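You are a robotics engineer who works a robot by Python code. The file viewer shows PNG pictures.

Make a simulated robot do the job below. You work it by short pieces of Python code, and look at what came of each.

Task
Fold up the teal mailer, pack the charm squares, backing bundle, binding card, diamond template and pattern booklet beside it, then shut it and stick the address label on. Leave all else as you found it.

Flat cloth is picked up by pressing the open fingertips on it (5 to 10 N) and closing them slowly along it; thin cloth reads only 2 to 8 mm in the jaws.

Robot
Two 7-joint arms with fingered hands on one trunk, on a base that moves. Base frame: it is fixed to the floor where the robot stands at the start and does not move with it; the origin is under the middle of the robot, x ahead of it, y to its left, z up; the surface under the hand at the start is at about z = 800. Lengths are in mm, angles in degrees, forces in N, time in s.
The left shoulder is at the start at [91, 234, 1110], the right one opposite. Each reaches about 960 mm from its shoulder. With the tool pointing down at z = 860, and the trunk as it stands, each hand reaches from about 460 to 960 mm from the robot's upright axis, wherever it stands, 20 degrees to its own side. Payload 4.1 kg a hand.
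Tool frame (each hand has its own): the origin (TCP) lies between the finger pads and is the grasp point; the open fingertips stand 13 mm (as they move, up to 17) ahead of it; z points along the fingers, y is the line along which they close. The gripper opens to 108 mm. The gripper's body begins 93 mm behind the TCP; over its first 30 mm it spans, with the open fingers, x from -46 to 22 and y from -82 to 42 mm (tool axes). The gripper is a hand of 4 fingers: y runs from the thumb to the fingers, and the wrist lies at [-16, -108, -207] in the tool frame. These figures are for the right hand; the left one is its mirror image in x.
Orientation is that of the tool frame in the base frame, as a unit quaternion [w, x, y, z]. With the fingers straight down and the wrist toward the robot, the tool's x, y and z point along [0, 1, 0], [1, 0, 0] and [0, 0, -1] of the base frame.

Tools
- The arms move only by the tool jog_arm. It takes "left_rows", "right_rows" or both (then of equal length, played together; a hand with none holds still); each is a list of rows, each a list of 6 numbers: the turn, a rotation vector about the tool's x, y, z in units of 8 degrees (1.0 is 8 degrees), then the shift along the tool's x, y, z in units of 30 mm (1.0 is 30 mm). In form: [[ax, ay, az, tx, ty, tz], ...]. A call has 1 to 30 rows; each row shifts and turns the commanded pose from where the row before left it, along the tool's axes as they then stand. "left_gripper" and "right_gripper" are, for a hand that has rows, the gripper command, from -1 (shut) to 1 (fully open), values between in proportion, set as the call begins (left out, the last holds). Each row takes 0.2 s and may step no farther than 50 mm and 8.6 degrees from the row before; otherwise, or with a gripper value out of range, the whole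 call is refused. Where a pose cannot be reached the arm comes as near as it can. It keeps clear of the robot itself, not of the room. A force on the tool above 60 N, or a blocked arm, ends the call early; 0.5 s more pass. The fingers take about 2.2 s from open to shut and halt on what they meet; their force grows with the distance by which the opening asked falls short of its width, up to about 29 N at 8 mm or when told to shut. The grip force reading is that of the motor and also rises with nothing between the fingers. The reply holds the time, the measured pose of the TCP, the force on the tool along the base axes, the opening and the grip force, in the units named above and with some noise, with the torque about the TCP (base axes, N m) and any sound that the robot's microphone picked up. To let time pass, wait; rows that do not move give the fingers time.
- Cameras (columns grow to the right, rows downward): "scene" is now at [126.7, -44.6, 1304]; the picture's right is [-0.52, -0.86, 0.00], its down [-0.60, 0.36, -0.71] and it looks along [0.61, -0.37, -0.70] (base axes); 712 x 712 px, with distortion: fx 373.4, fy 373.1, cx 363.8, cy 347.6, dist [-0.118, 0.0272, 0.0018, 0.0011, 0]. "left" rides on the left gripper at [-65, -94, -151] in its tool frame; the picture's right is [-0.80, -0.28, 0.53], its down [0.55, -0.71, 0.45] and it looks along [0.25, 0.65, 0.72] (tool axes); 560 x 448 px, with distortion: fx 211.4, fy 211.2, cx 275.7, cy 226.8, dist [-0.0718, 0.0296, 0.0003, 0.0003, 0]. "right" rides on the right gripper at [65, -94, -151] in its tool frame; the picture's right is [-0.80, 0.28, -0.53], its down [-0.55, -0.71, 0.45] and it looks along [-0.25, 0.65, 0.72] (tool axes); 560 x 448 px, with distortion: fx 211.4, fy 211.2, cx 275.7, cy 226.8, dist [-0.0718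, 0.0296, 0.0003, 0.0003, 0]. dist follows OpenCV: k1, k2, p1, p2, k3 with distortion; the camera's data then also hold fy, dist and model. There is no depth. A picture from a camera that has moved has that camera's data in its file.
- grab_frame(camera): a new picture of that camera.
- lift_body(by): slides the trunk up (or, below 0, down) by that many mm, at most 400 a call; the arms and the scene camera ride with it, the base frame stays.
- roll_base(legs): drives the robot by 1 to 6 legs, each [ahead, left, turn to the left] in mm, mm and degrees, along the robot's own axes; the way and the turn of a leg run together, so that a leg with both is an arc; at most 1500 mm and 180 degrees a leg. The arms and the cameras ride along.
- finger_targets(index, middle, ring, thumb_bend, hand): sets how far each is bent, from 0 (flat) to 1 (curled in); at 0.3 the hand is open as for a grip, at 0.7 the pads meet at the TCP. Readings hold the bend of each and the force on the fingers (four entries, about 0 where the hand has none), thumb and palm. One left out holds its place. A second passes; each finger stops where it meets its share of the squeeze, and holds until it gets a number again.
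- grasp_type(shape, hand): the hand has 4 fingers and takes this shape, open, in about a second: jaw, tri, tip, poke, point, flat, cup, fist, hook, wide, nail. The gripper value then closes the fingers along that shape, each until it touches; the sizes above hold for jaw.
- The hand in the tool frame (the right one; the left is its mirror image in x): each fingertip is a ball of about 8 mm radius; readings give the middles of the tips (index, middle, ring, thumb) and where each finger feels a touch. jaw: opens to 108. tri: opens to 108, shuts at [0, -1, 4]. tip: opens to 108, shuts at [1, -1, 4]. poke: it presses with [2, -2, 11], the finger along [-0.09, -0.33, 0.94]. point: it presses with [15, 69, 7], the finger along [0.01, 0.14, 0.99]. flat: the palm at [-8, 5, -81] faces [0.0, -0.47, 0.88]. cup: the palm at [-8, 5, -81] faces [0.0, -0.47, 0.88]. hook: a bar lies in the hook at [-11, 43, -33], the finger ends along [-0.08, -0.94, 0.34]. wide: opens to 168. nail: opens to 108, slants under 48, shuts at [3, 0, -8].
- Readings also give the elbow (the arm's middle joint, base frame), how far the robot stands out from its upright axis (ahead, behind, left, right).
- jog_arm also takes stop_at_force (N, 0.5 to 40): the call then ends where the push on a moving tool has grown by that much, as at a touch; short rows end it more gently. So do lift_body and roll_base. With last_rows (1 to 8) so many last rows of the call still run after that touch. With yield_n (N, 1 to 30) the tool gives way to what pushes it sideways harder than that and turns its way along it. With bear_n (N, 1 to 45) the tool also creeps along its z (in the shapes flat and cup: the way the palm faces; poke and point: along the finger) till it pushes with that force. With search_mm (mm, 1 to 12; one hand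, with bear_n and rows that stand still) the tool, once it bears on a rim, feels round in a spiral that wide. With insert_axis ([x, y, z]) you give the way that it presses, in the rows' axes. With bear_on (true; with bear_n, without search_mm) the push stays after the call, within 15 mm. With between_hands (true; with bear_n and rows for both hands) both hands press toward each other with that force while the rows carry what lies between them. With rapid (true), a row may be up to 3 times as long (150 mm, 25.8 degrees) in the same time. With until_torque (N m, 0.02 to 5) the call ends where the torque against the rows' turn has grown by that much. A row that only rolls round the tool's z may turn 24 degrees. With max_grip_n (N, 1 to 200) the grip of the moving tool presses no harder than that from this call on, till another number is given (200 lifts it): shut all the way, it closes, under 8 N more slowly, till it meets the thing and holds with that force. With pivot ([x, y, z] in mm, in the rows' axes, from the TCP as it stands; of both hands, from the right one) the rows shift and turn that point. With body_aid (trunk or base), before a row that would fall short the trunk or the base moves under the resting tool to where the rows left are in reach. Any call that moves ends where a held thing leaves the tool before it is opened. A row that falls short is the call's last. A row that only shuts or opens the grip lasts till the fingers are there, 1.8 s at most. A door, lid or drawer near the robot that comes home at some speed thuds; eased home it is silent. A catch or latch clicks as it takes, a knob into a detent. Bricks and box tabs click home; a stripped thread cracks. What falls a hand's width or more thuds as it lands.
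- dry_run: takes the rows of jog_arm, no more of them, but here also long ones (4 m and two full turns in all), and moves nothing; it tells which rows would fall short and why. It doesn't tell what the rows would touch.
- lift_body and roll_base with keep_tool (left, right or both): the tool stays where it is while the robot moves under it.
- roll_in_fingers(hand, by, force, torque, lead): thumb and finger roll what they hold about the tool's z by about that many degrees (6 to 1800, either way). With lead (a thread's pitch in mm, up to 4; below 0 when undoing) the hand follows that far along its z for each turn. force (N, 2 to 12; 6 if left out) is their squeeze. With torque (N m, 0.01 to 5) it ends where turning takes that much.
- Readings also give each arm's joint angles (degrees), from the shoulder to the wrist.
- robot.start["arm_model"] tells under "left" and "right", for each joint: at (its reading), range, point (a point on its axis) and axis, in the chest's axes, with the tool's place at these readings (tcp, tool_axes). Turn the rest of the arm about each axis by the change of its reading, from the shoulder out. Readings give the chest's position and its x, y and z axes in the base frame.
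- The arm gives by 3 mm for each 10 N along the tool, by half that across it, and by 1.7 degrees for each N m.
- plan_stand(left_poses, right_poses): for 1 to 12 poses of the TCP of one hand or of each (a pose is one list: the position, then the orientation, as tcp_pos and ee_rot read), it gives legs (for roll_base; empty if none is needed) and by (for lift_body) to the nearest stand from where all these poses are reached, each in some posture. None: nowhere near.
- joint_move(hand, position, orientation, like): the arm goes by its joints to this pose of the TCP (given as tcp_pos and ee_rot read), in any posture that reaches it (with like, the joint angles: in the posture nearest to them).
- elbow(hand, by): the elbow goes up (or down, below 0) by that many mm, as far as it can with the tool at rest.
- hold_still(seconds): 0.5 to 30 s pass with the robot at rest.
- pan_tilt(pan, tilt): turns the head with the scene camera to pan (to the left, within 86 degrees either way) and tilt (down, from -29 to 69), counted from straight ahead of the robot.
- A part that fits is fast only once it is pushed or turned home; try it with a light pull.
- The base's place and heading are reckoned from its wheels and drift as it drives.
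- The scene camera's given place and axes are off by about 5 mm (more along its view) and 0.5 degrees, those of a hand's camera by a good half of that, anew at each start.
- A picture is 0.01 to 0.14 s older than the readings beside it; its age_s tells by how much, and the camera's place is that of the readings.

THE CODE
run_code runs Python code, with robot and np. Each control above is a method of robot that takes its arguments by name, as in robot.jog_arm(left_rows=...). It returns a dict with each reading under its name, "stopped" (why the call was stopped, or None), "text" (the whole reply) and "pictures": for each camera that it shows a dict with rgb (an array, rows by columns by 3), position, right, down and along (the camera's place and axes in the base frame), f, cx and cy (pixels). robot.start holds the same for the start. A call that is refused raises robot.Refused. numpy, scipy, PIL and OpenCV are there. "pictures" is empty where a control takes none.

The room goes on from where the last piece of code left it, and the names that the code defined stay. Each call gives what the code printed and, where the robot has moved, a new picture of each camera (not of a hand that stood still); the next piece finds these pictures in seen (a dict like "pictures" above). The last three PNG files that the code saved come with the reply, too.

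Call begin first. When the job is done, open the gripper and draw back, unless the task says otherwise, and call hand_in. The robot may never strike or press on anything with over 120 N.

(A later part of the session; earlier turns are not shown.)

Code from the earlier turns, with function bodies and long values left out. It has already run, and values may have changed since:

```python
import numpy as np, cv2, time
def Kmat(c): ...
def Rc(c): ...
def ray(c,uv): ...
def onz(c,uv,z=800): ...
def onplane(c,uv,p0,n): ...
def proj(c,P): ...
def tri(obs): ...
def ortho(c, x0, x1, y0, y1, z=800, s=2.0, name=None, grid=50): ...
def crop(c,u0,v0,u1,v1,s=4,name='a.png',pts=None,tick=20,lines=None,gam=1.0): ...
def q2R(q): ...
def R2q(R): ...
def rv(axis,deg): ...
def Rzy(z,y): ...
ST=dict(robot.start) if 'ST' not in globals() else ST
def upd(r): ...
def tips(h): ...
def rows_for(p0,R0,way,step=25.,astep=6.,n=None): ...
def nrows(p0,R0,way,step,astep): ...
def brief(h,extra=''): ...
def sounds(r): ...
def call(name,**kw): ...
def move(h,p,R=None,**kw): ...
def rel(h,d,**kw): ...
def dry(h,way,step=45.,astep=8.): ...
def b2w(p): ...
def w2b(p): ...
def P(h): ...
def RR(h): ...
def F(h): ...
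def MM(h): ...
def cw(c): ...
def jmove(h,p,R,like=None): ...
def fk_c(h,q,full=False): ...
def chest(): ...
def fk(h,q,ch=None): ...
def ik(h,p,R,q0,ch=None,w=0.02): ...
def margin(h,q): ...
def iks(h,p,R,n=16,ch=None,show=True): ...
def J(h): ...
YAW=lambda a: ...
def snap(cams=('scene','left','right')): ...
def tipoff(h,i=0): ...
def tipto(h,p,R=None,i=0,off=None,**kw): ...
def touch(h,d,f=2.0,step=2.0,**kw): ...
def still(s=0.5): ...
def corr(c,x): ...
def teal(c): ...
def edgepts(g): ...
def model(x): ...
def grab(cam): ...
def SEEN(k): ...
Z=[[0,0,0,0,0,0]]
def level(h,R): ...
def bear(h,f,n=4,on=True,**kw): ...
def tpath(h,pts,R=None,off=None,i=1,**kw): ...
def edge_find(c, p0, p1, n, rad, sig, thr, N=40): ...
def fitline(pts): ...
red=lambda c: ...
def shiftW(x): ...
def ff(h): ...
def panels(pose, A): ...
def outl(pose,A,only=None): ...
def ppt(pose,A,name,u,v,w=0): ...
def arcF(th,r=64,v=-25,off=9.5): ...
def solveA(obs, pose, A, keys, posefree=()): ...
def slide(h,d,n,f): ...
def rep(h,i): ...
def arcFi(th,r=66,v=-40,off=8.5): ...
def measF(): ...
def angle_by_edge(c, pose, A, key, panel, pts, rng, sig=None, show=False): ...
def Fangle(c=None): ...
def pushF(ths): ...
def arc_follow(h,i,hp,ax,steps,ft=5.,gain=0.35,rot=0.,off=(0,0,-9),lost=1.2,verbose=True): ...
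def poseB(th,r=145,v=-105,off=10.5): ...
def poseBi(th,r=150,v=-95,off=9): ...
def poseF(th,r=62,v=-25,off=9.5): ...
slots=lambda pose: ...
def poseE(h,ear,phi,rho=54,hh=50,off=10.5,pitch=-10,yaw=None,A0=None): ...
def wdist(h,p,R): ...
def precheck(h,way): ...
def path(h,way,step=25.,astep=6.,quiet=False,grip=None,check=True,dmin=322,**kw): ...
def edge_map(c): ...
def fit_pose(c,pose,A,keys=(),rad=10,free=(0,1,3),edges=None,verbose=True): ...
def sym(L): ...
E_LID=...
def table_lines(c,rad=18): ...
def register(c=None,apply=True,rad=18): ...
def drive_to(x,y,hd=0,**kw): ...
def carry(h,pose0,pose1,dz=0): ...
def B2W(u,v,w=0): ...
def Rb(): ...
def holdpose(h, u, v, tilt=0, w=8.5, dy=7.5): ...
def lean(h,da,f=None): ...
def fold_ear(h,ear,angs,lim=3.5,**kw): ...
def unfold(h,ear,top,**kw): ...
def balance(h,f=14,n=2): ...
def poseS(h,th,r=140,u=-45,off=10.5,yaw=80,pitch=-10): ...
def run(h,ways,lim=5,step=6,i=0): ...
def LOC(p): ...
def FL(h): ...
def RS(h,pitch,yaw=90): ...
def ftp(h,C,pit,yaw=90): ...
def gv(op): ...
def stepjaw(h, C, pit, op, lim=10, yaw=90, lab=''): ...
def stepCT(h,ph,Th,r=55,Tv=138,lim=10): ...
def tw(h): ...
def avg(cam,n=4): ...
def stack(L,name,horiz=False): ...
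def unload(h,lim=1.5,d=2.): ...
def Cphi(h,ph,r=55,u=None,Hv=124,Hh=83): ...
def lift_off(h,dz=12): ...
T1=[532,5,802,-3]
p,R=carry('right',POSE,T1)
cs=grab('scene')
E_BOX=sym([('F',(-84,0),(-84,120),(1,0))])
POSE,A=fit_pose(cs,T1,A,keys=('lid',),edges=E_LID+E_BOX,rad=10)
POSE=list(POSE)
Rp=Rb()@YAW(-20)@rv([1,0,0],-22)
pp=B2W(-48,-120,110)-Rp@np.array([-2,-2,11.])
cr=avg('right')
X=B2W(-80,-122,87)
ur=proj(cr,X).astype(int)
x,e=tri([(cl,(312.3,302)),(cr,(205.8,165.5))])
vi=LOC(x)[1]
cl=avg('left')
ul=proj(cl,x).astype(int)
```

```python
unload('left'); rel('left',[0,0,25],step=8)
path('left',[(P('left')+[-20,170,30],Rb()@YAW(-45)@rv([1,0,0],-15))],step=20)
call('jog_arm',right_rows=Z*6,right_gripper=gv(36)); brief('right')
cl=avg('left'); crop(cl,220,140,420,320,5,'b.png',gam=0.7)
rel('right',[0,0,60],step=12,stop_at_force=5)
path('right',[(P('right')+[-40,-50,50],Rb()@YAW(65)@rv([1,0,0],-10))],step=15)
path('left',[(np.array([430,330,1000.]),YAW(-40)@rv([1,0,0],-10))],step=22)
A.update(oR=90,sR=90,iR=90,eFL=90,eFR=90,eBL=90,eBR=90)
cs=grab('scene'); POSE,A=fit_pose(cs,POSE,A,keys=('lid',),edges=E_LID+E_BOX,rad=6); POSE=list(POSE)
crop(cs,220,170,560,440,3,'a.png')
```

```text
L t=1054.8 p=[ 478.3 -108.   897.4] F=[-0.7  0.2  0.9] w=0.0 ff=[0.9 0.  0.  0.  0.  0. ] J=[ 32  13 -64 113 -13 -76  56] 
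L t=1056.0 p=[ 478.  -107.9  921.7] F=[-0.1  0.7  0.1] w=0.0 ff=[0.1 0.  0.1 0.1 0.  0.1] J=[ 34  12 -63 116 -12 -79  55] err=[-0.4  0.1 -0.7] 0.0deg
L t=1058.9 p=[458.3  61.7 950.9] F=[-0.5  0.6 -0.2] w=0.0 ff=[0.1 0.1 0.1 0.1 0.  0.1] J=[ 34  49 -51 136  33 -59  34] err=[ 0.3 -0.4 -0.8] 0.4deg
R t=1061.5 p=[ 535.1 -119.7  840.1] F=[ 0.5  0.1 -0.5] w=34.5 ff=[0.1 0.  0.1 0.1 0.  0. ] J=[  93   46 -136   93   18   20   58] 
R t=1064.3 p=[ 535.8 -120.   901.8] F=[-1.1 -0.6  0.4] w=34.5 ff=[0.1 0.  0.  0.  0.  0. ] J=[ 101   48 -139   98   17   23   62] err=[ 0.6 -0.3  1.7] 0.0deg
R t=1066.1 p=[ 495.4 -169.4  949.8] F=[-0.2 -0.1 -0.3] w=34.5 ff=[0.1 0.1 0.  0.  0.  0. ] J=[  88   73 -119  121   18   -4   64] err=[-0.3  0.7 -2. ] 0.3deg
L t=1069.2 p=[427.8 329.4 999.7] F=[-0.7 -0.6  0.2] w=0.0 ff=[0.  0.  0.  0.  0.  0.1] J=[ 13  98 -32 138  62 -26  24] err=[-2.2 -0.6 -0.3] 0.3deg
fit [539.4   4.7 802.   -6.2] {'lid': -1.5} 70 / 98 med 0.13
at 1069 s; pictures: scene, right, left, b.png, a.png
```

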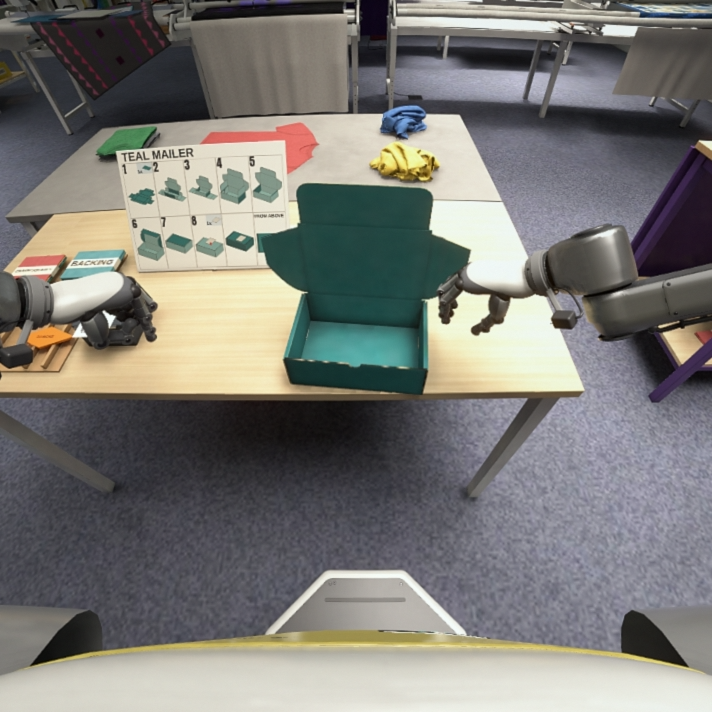

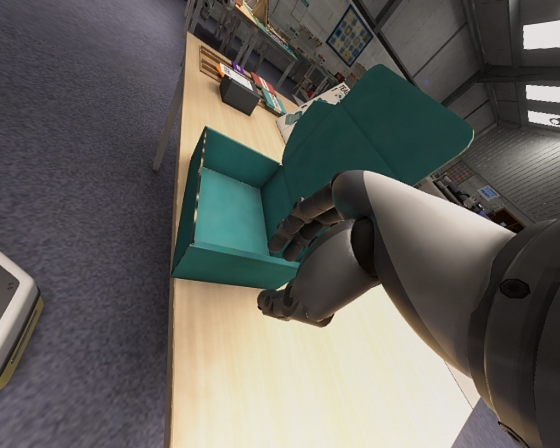

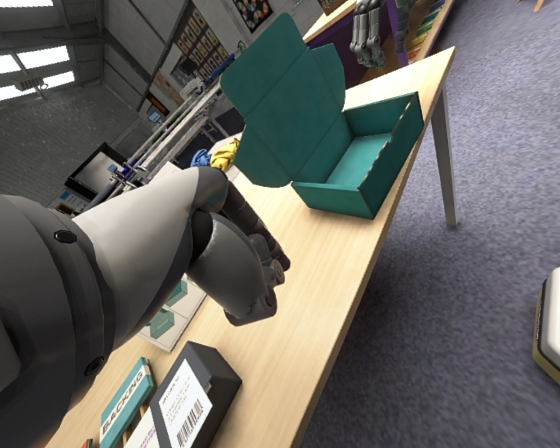

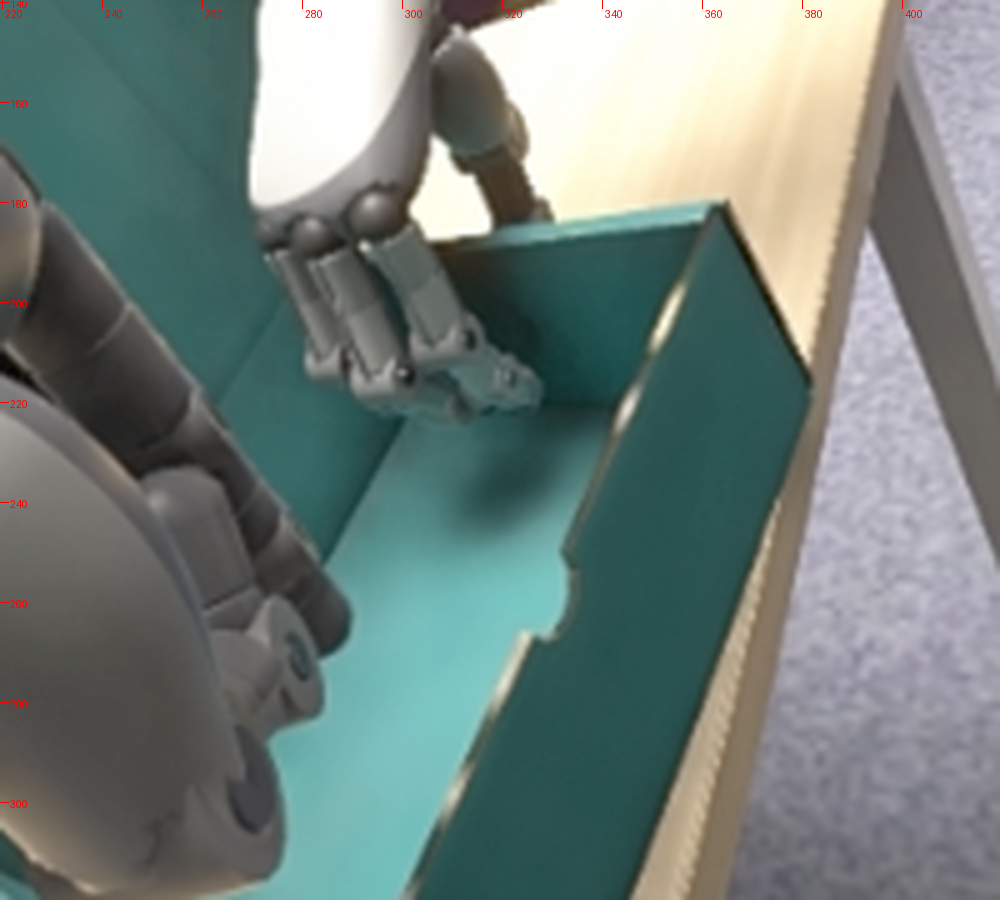

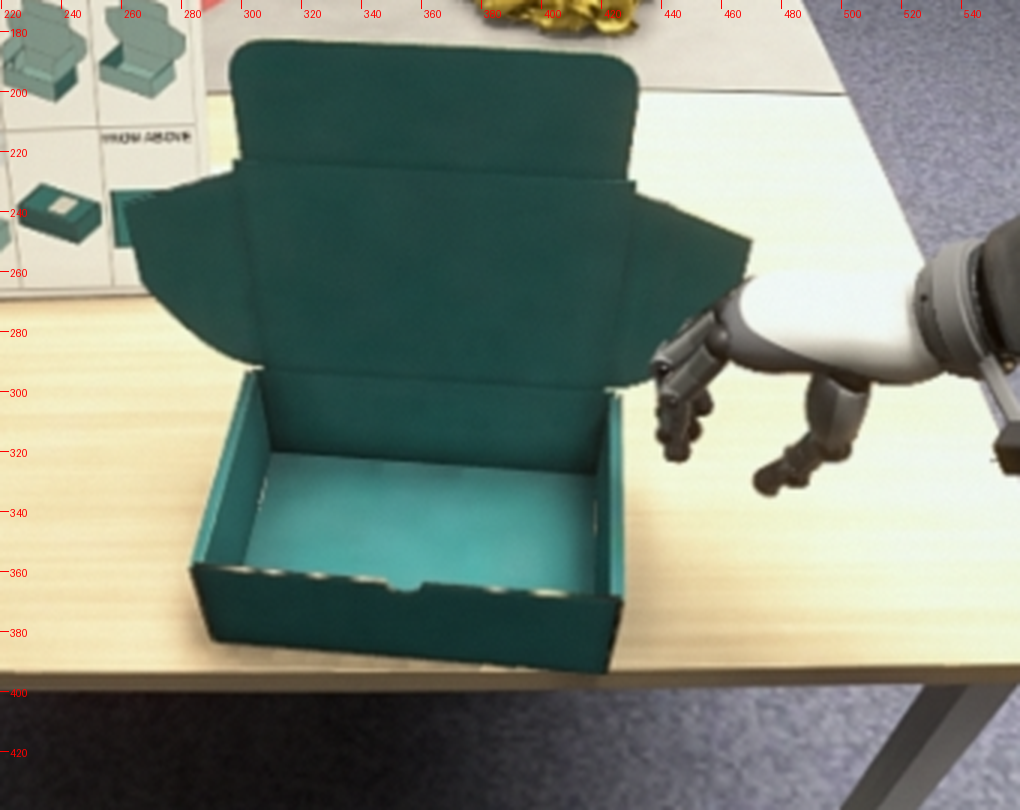

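```python
rel('right',[-110,-110,70],step=20)
jmove('right',[380,-300,1030],YAW(40),like=[30,55,-20,130,75,-65,5])
call('pan_tilt',pan=62,tilt=48); cs=grab('scene'); crop(cs,0,0,712,712,1.4,'a.png',tick=50)
print(ST['stands out'])
```

```text
R t=1071.6 p=[ 382.9 -279.5 1020.7] F=[ 0.1  0.  -0.6] w=34.5 ff=[0.  0.  0.1 0.  0.  0.1] J=[ 114   99 -148  128  -21   15   92] err=[-2.9  0.1 -0.7] 0.0deg
R t=1076.5 p=[ 380.7 -300.9 1030.6] F=[-0.4 -0.   0.2] w=34.5 ff=[0.  0.1 0.  0.  0.  0.1] J=[-28 132  -4 137  12  -3  88] err=[ 0.7 -0.9  0.6]
[544.0, 289.0, 696.0, 616.0]
at 1078 s; pictures: scene, right, a.png
```

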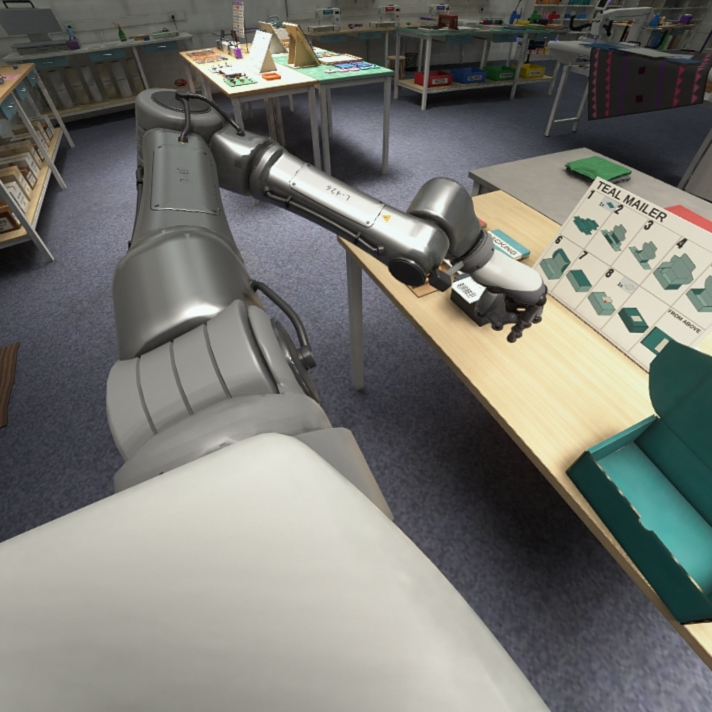

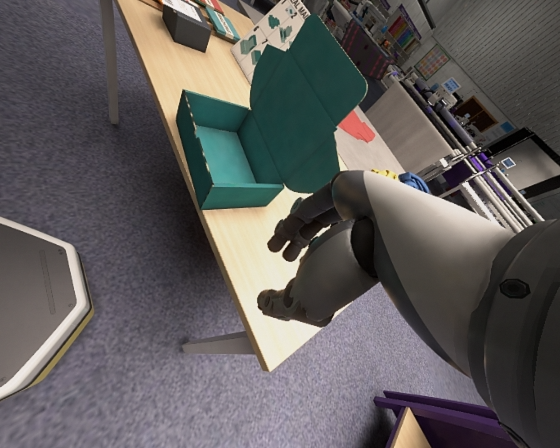

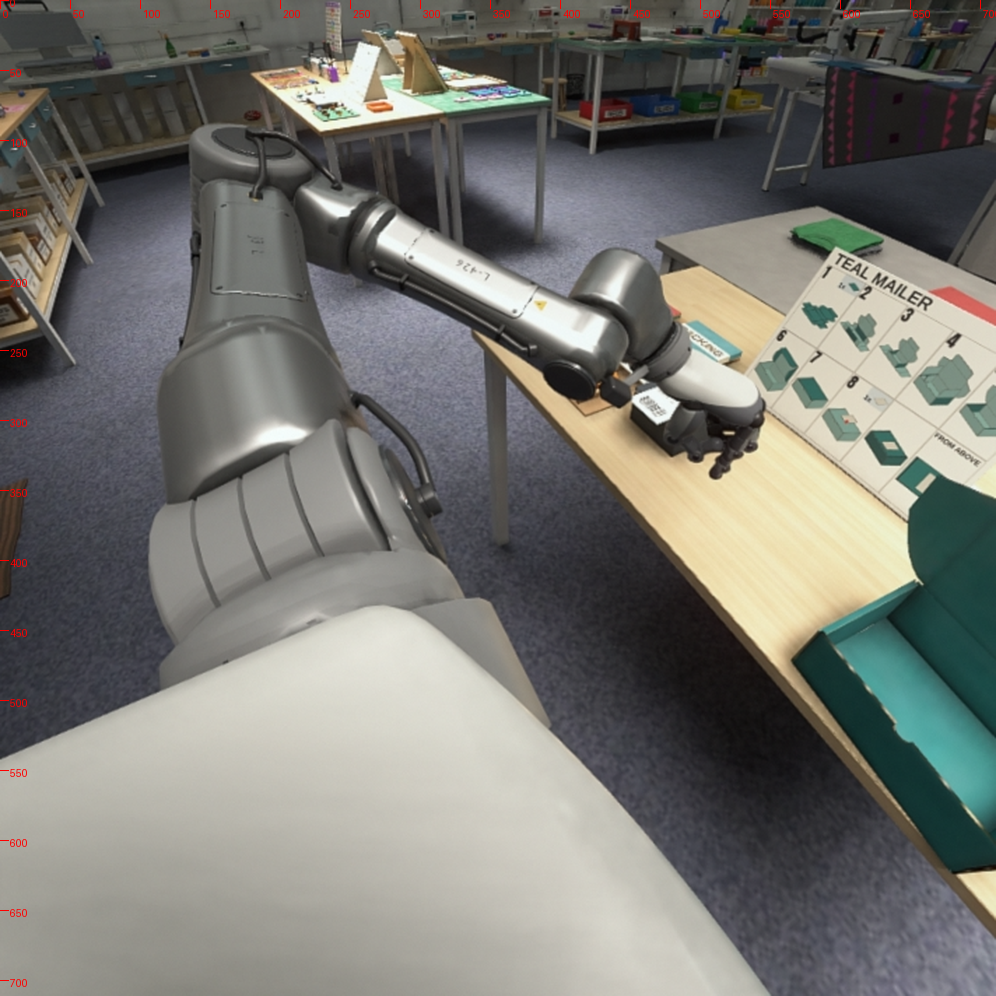

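```python
for hh,s in (('right',-1),('left',1)):
    p=np.array([440,s*260+4,960.]); R=YAW(-s*55)
    q,e=ik(hh,p,R,np.array([20,45,-20,125,70,-70,-10.]),w=0.05); print(hh,np.round(q),e,margin(hh,q),wdist(hh,p,R),fk(hh,q)[2][3])
    jmove(hh,p,R,like=q)
call('pan_tilt',pan=0,tilt=52); print(ST['stands out'])
```

```text
right [ 19.  56. -15. 133.  70. -78.  -1.] 0.01485806293299953 11.026902696332115 395.84842924105726 [ 135.4 -542.  1035.7]
R t=1081.3 p=[ 439.9 -255.4  961.5] F=[ 0.5 -0.7  0.4] w=34.5 ff=[0.  0.1 0.1 0.  0.1 0.1] J=[ 19  57 -15 134  71 -77   0] err=[-0.1  0.6  1.5]
left [ 18.  56. -14. 133.  71. -78.  -2.] 0.013887823023821114 11.004883587455254 396.564073322218 [ 133.2  547.7 1036.4]
L t=1083.2 p=[438.8 264.9 959.7] F=[-0.3  0.4 -0.1] w=0.0 ff=[0.1 0.1 0.  0.1 0.  0.1] J=[ 18  58 -14 134  72 -76  -1] err=[-1.2  0.9 -0.3]
[575.0, 289.0, 637.0, 631.0]
at 1085 s; pictures: scene, right, left
```

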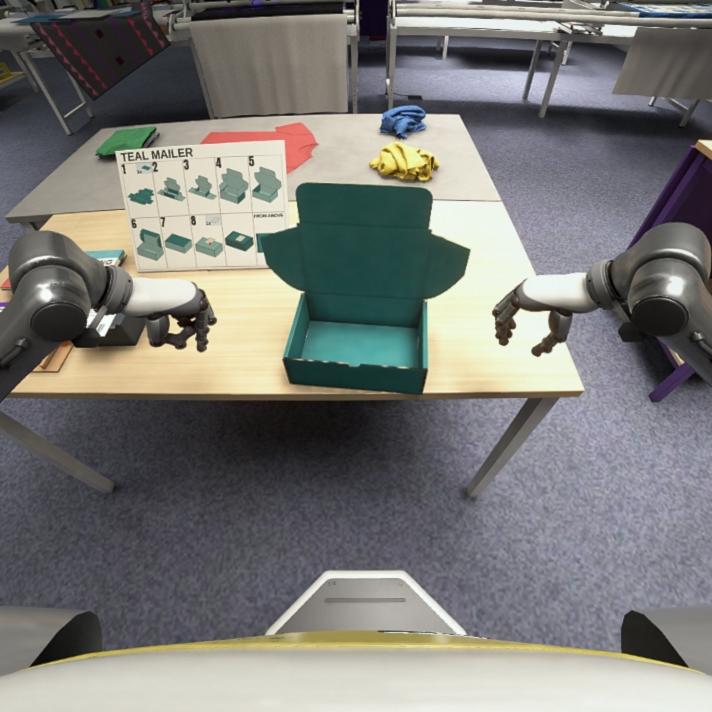

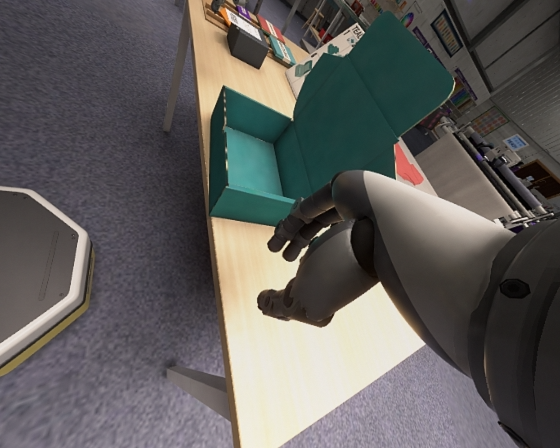

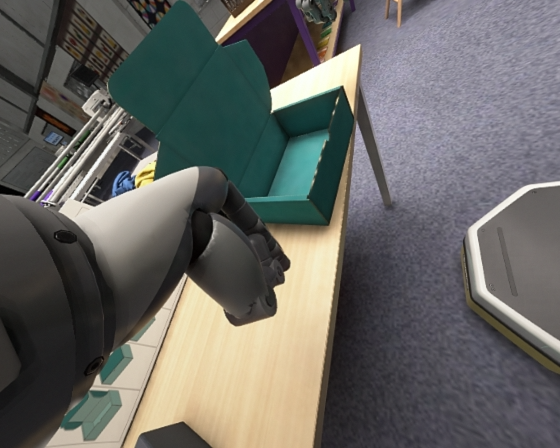

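```python
drive_to(-69,780); drive_to(110,780)
call('pan_tilt',pan=0,tilt=50); still(0.5)
cs=avg('scene'); x=register(cs); cs=avg('scene'); CS1=cs
ortho(cs,440,1000,460,1100,z=800,s=1.7,name='a.png')
crop(cs,230,200,510,440,4,'b.png',tick=20)
print(cs['position'])
```

```text
robot at [-68.1 772.2] 0.4
robot at [113.7 781. ] 0.5
register 52 0 [-8.92, 0.0, -0.57] med 0.16
[ 256.2  782.5 1423.7]
at 1093 s; pictures: scene, right, left, a.png, b.png
```

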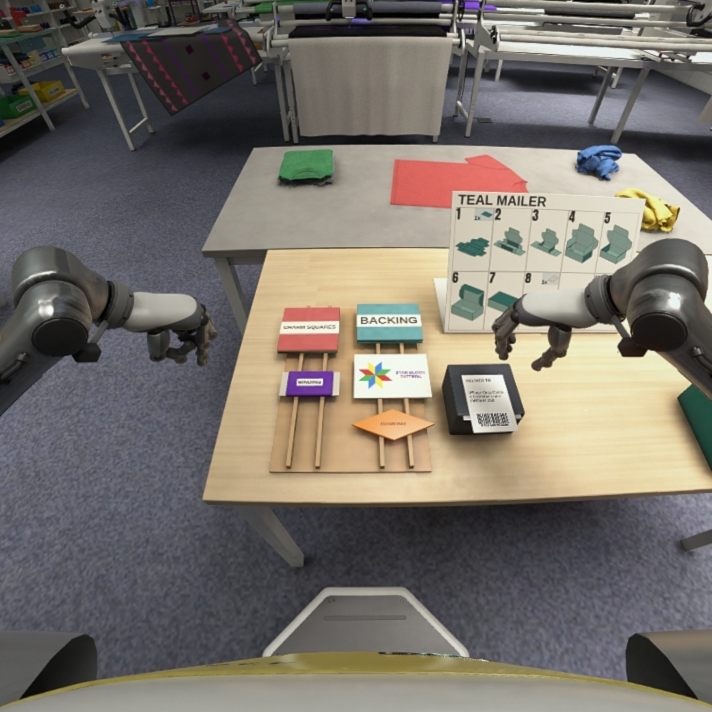

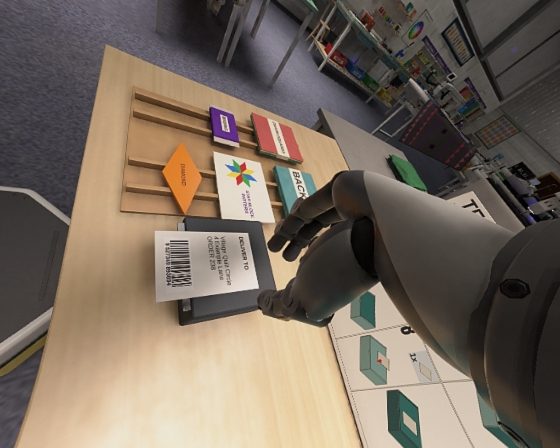

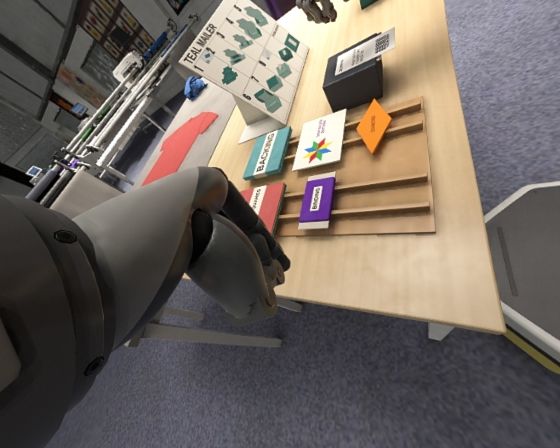

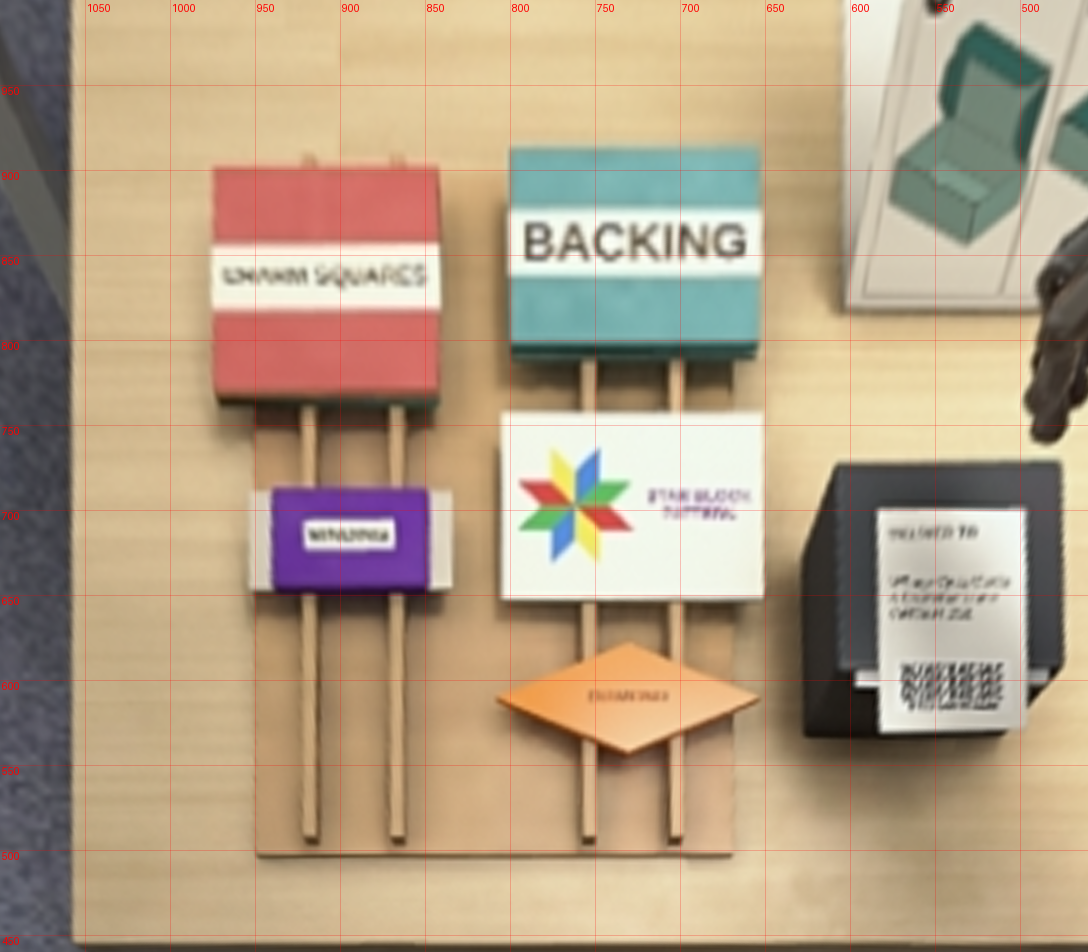

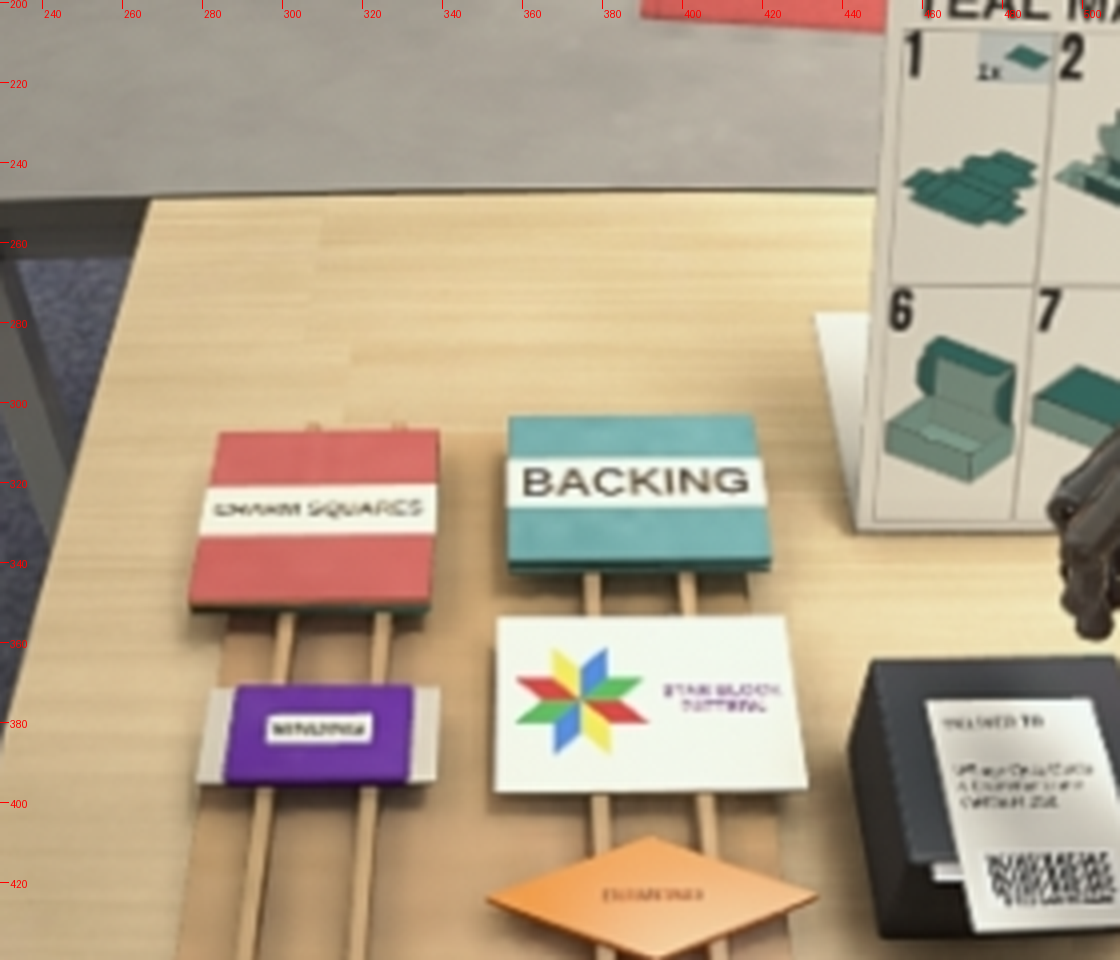

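```python
b=edge_find(cs,[480,1058,800],[1100,1058,800],[0,1,0],20,red,60); print(len(b),np.median(b[:,1]),np.polyfit(b[:,0],b[:,1],1)*[1000,1])
YLEFT=float(np.median(b[:,1]))
CL1=avg('left'); CR1=avg('right')
crop(CL1,225,85,445,245,5,'b.png',tick=10)
crop(CR1,115,75,335,245,5,'c.png',tick=10)
crop(CS1,260,295,450,485,5.5,'a.png',tick=10)
```

```text
40 1057.096754570412 [   0.4 1056.8]
at 1093 s; pictures: b.png, c.png, a.png
```

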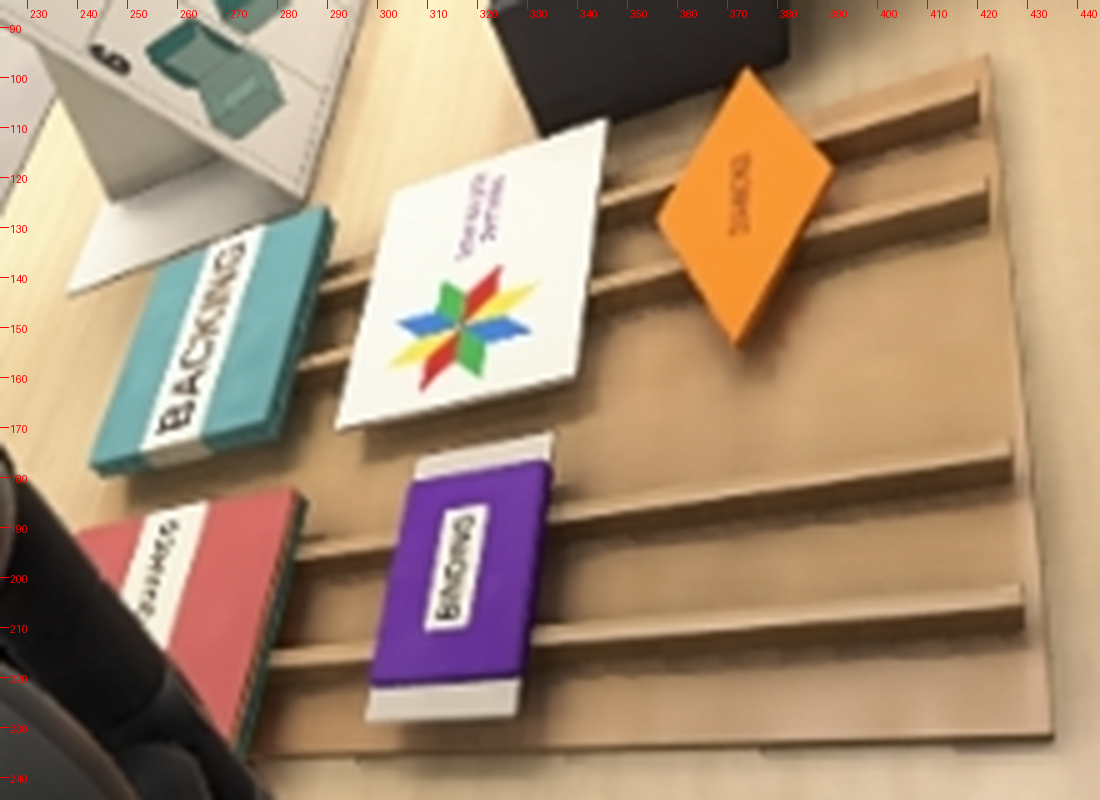

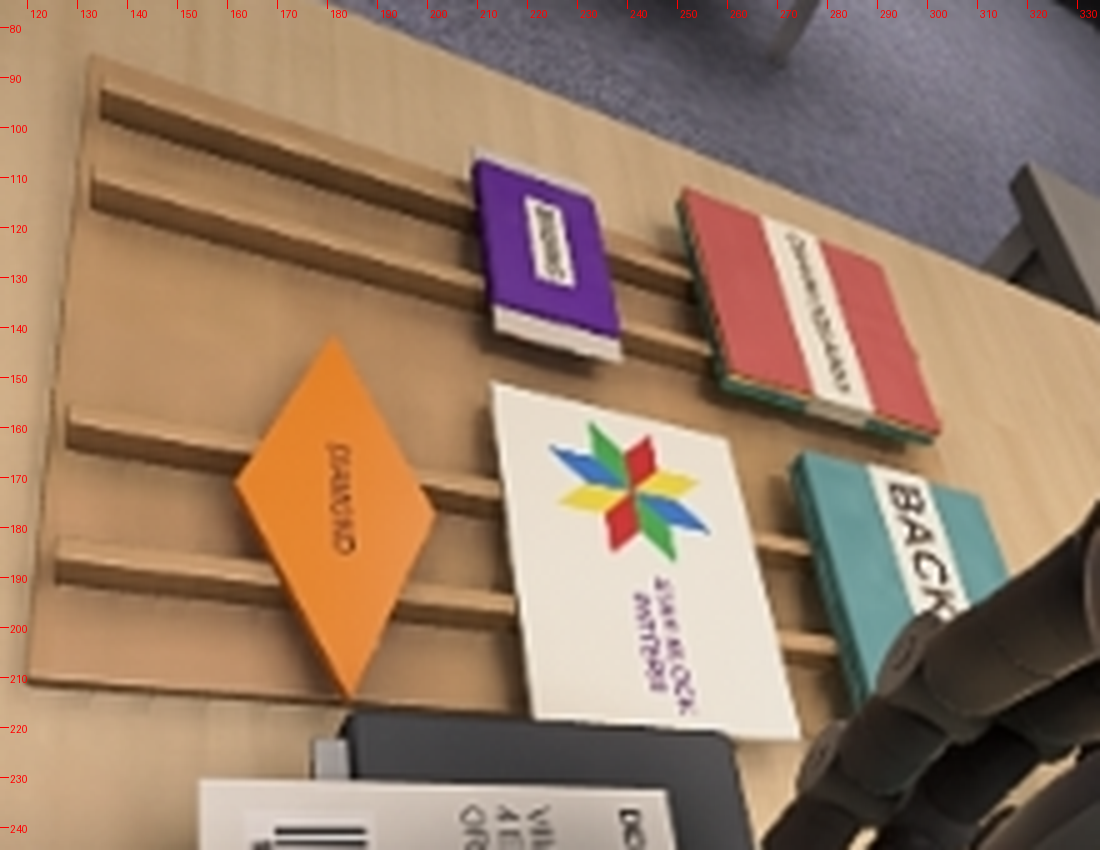

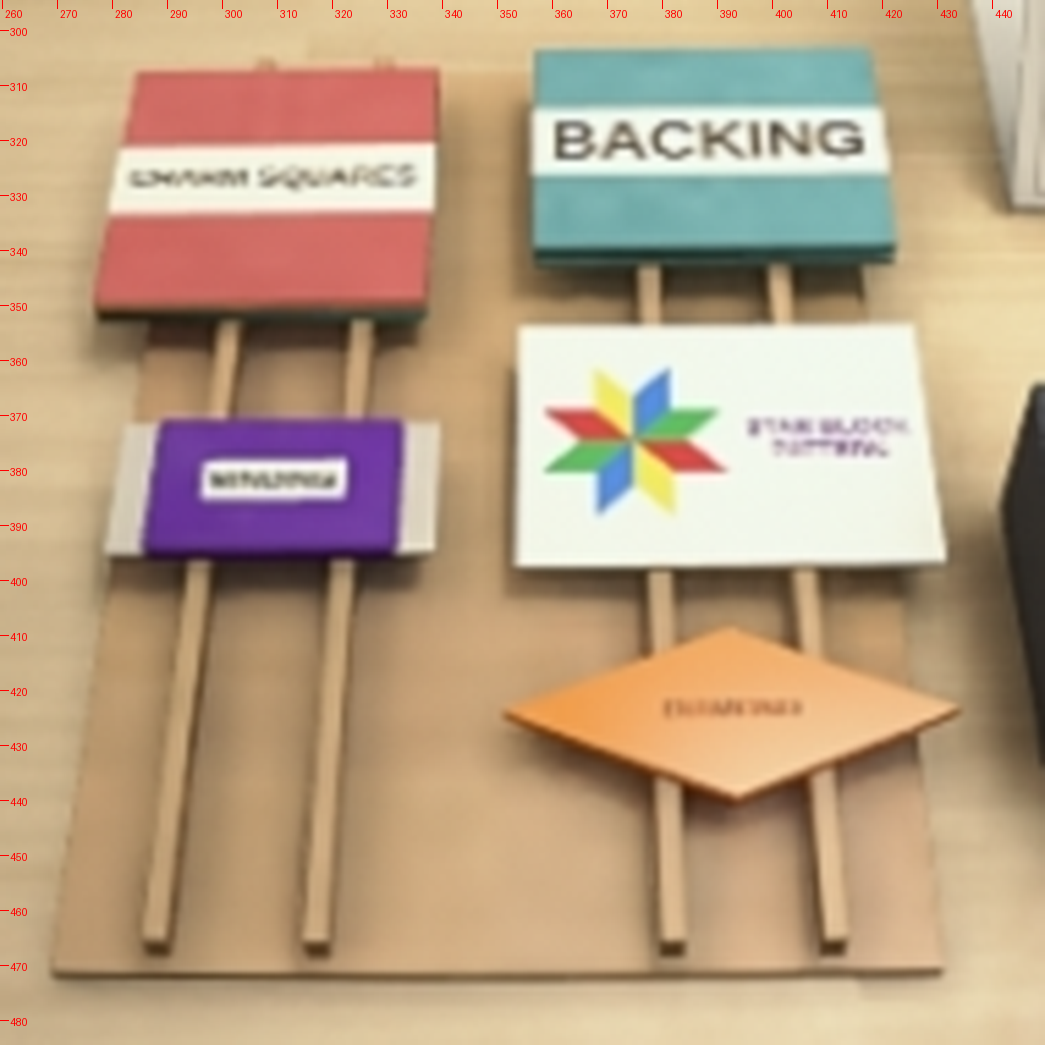

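```python
fS=lambda x,y:(260+x/5.5-.5,295+y/5.5-.5); fL=lambda x,y:(225+x/5-.5,85+y/5-.5); fR=lambda x,y:(115+x/5-.5,75+y/5-.5)
def T3(name,s=None,l=None,r=None):
    o=[]
    if s: o.append((CS1,fS(*s)))
    if l: o.append((CL1,fL(*l)))
    if r: o.append((CR1,fR(*r)))
    x,e=tri(o); print(name,x,e); return x
T3('dia left',(502,713),(738,347),(335,335));T3('dia right',(962,710),(747,66),(349,700));T3('dia front',(738,797),(834,168),(234,482));T3('dia back',(729,626),(657,217),(437,513))
T3('book FL',(514,565),(577,374),(491,381));T3('book BL',(518,325),(336,430),(728,439));T3('book FR',(946,561),(608,118));T3('book BR',(913,324),(392,193),(800,740))
T3('bind FL(card)',(104,555),(517,714),(475,150));T3('bind BL',(123,424),(366,721),(588,190));T3('bind FR',(436,552),(554,431),(495,331));T3('bind BR',(440,423),(416,459),(623,359))
T3('bind wrap FL',(143,549),(523,678),(480,159));T3('bind wrap BR',(403,420),(412,481),(617,335))
T3('charm FL',(94,306),None,(683,187));T3('charm FR',(428,301),(294,489),(726,374));T3('charm BR',(439,69),None,(941,429));T3('charm BL',(137,72),None,(883,263)); T3('charm FR bottom',(426,320),(308,504),(720,392))
T3('back FL',(533,246),(266,418),(804,452));T3('back BL',(535,50),(92,465),(978,493));T3('back FR',(895,243),(326,206));T3('back FL bottom',(534,267),(276,437),(791,472))
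T3('rail1 front L',(143,940),(1020,593),(100,85));T3('rail2 front R',(329,940),(1009,440),(91,180)); T3('rail3 front L',(660,940),(988,184),(68,405));T3('rail4 front R',(846,938),(978,80),(55,553))
T3('board FL',(52,971),(1053,735),(93,55));T3('board FR',(942,968),(988,56),(27,680))
```

```text
dia left [576.7 807.1 822.9] [1.0, 1.1, 0.9]
dia right [576.1 657.1 824.8] [0.8, 0.5, 0.6]
dia front [545.5 731.9 824.3] [0.9, 0.6, 0.7]
dia back [607.4 731.9 825.2] [0.8, 0.5, 0.5]
book FL [633.4 803.5 822.6] [1.5, 1.0, 1.0]
book BL [738.9 803.9 822. ] [1.7, 1.0, 0.9]
book FR [633.2 656.5 823.6] [0.6, 0.6]
book BR [738.6 655.6 822.3] [1.1, 0.6, 1.5]
bind FL(card) [638.8 945.5 822. ] [2.0, 1.5, 1.3]
bind BL [693.6 946.  822.4] [2.3, 1.4, 1.6]
bind FR [638.  830.5 823.7] [1.4, 0.8, 1.3]
bind BR [692.7 832.  825. ] [0.4, 0.6, 0.9]
bind wrap FL [638.3 932.8 825.5] [0.9, 1.8, 1.1]
bind wrap BR [691.6 844.6 826.8] [1.5, 0.6, 1.6]
charm FL [744.9 965.2 828.3] [0.8, 0.8]
charm FR [745.1 838.5 828.2] [1.7, 1.5, 3.2]
charm BR [869.  839.4 830.5] [0.8, 0.8]
charm BL [872.2 966.1 828.6] [0.1, 0.1]
charm FR bottom [746.  838.7 817.1] [1.6, 1.0, 1.8]
back FL [770.8 797.6 831.5] [1.9, 1.2, 1.2]
back BL [877.2 798.9 831.8] [1.9, 1.5, 0.5]
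back FR [770.6 660.9 832.4] [0.6, 0.6]
back FL bottom [772.5 797.6 818.2] [1.7, 1.3, 1.3]
rail1 front L [500.9 914.3 817.4] [3.4, 2.2, 2.4]
rail2 front R [501.1 859.6 817.1] [1.0, 0.5, 0.7]
rail3 front L [500.6 756.4 819.4] [2.1, 1.5, 1.6]
rail4 front R [500.7 700.8 818.8] [0.7, 0.7, 0.6]
board FL [496.3 948.  803.2] [0.6, 0.9, 0.8]
board FR [496.4 669.  803.5] [1.3, 0.8, 1.0]
at 1093 s; pictures: none, as the robot has not moved
```

```python
ITEMS=dict(charm=(808,902,829.5),back=(824,729.5,832),bind=(665.5,888.5,826.5),dia=(576.5,732,824),book=(686,730,822.5))
h='left'
call('grasp_type',shape='wide',hand=h); still(1.5)
WT={}
for g in (1,0.85,0.7,0.55,0.4,0.25):
    call('jog_arm',left_rows=Z*3,left_gripper=g,max_grip_n=12); still(0.5); WT[g]=np.array(ST['left_fingertips']); print(g,ST['left_gripper_width'],ST['left_fingertips'])
call('jog_arm',left_rows=Z*3,left_gripper=1)
drive_to(185,750); cs=avg('scene',2); register(cs)
print(ST['stands out'],P('left'),P('right'))
```

```text
1 168.1 [[-7.7, 90.6, -19.0], [10.0, 91.1, -19.1], [28.7, 92.6, -22.6], [10.5, -90.0, -16.2]]
0.85 154.4 [[-7.7, 85.0, -12.9], [10.4, 86.0, -12.6], [26.8, 85.9, -17.4], [10.0, -85.9, -13.4]]
0.7 143.9 [[-9.8, 78.7, -7.6], [10.7, 79.7, -7.3], [27.4, 79.6, -11.4], [10.4, -80.2, -6.0]]
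0.55 131.6 [[-7.7, 72.3, -2.9], [9.9, 72.9, -2.4], [27.5, 74.0, -7.0], [9.0, -72.1, -3.8]]
0.4 115.8 [[-7.1, 66.0, 0.7], [9.8, 67.1, 2.1], [27.2, 66.7, -1.8], [7.6, -65.9, -0.7]]
0.25 104.4 [[-8.6, 59.4, 5.1], [10.1, 60.4, 4.1], [28.1, 61.3, 1.0], [7.1, -59.8, 2.3]]
robot at [183.  751.1] 0.3
register 51 36 [-1.32, -0.65, -0.12] med 0.18
[595.0, 289.0, 637.0, 631.0] [ 691.1 1015.5  960.7] [691.4 496.9 960.4]
at 1110 s; pictures: scene, right, left
```

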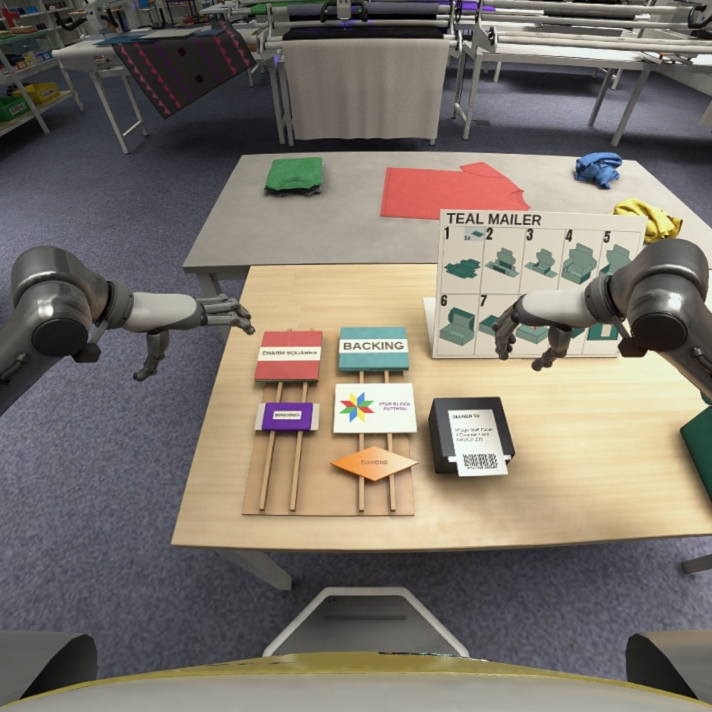

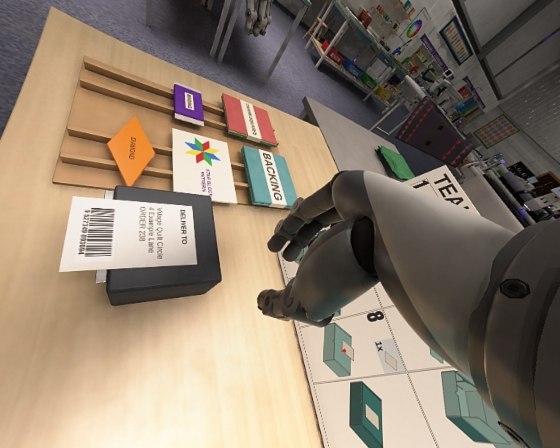

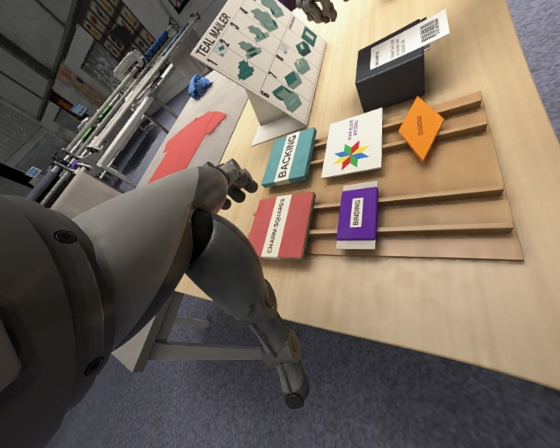

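```python
RW=YAW(-90)@rv([0,1,0],-4)
print(RW@np.array([[-8,71,-2.5],[10,71,-2],[27.5,72,-6],[9,-71,-3]]).T)
def rect(c,lx,ly,z,yaw=0): 
    Q=rv([0,0,1],yaw); return [np.array([c[0],c[1],z])+Q@[a*lx/2,b*ly/2,0] for a,b in((-1,-1),(1,-1),(1,1),(-1,1),(-1,-1))]
def gpose(c,zt,R,o): return np.array([c[0],c[1],zt])-R@np.array(o,float)
pg=gpose(ITEMS['charm'],824.5,RW,[10,0,-2.7])
path(h,[(pg+[0,0,110],RW),(pg+[0,0,35],RW)],step=20,grip=0.8); still(0.5)
cl=avg('left',2); cs=avg('scene',2)
crop(cl,180,120,420,380,4,'b.png',lines=[rect(ITEMS['charm'],127,127,829.5),rect(ITEMS['back'],107,138,832),rect(ITEMS['bind'],55,88,826.5)])
print(tips(h))
```

```text
[[ -7.8  10.1  27.9   9.2]
 [-71.  -71.  -72.   71. ]
 [  3.1   1.3   4.1   2.4]]
L t=1113.7 p=[798.8 902.  858.4] F=[0.2 0.2 0.1] w=150.9 ff=[0.1 0.  0.1 0.1 0.  0.1] J=[ 41  38 -35  94  84 -81 -44] err=[0.9 0.  0.9] 0.0deg
[[790.4 819.1 870.9]
 [809.7 819.7 869.2]
 [827.2 818.  870.9]
 [809.6 984.6 869.3]]
at 1114 s; pictures: scene, left, b.png
```

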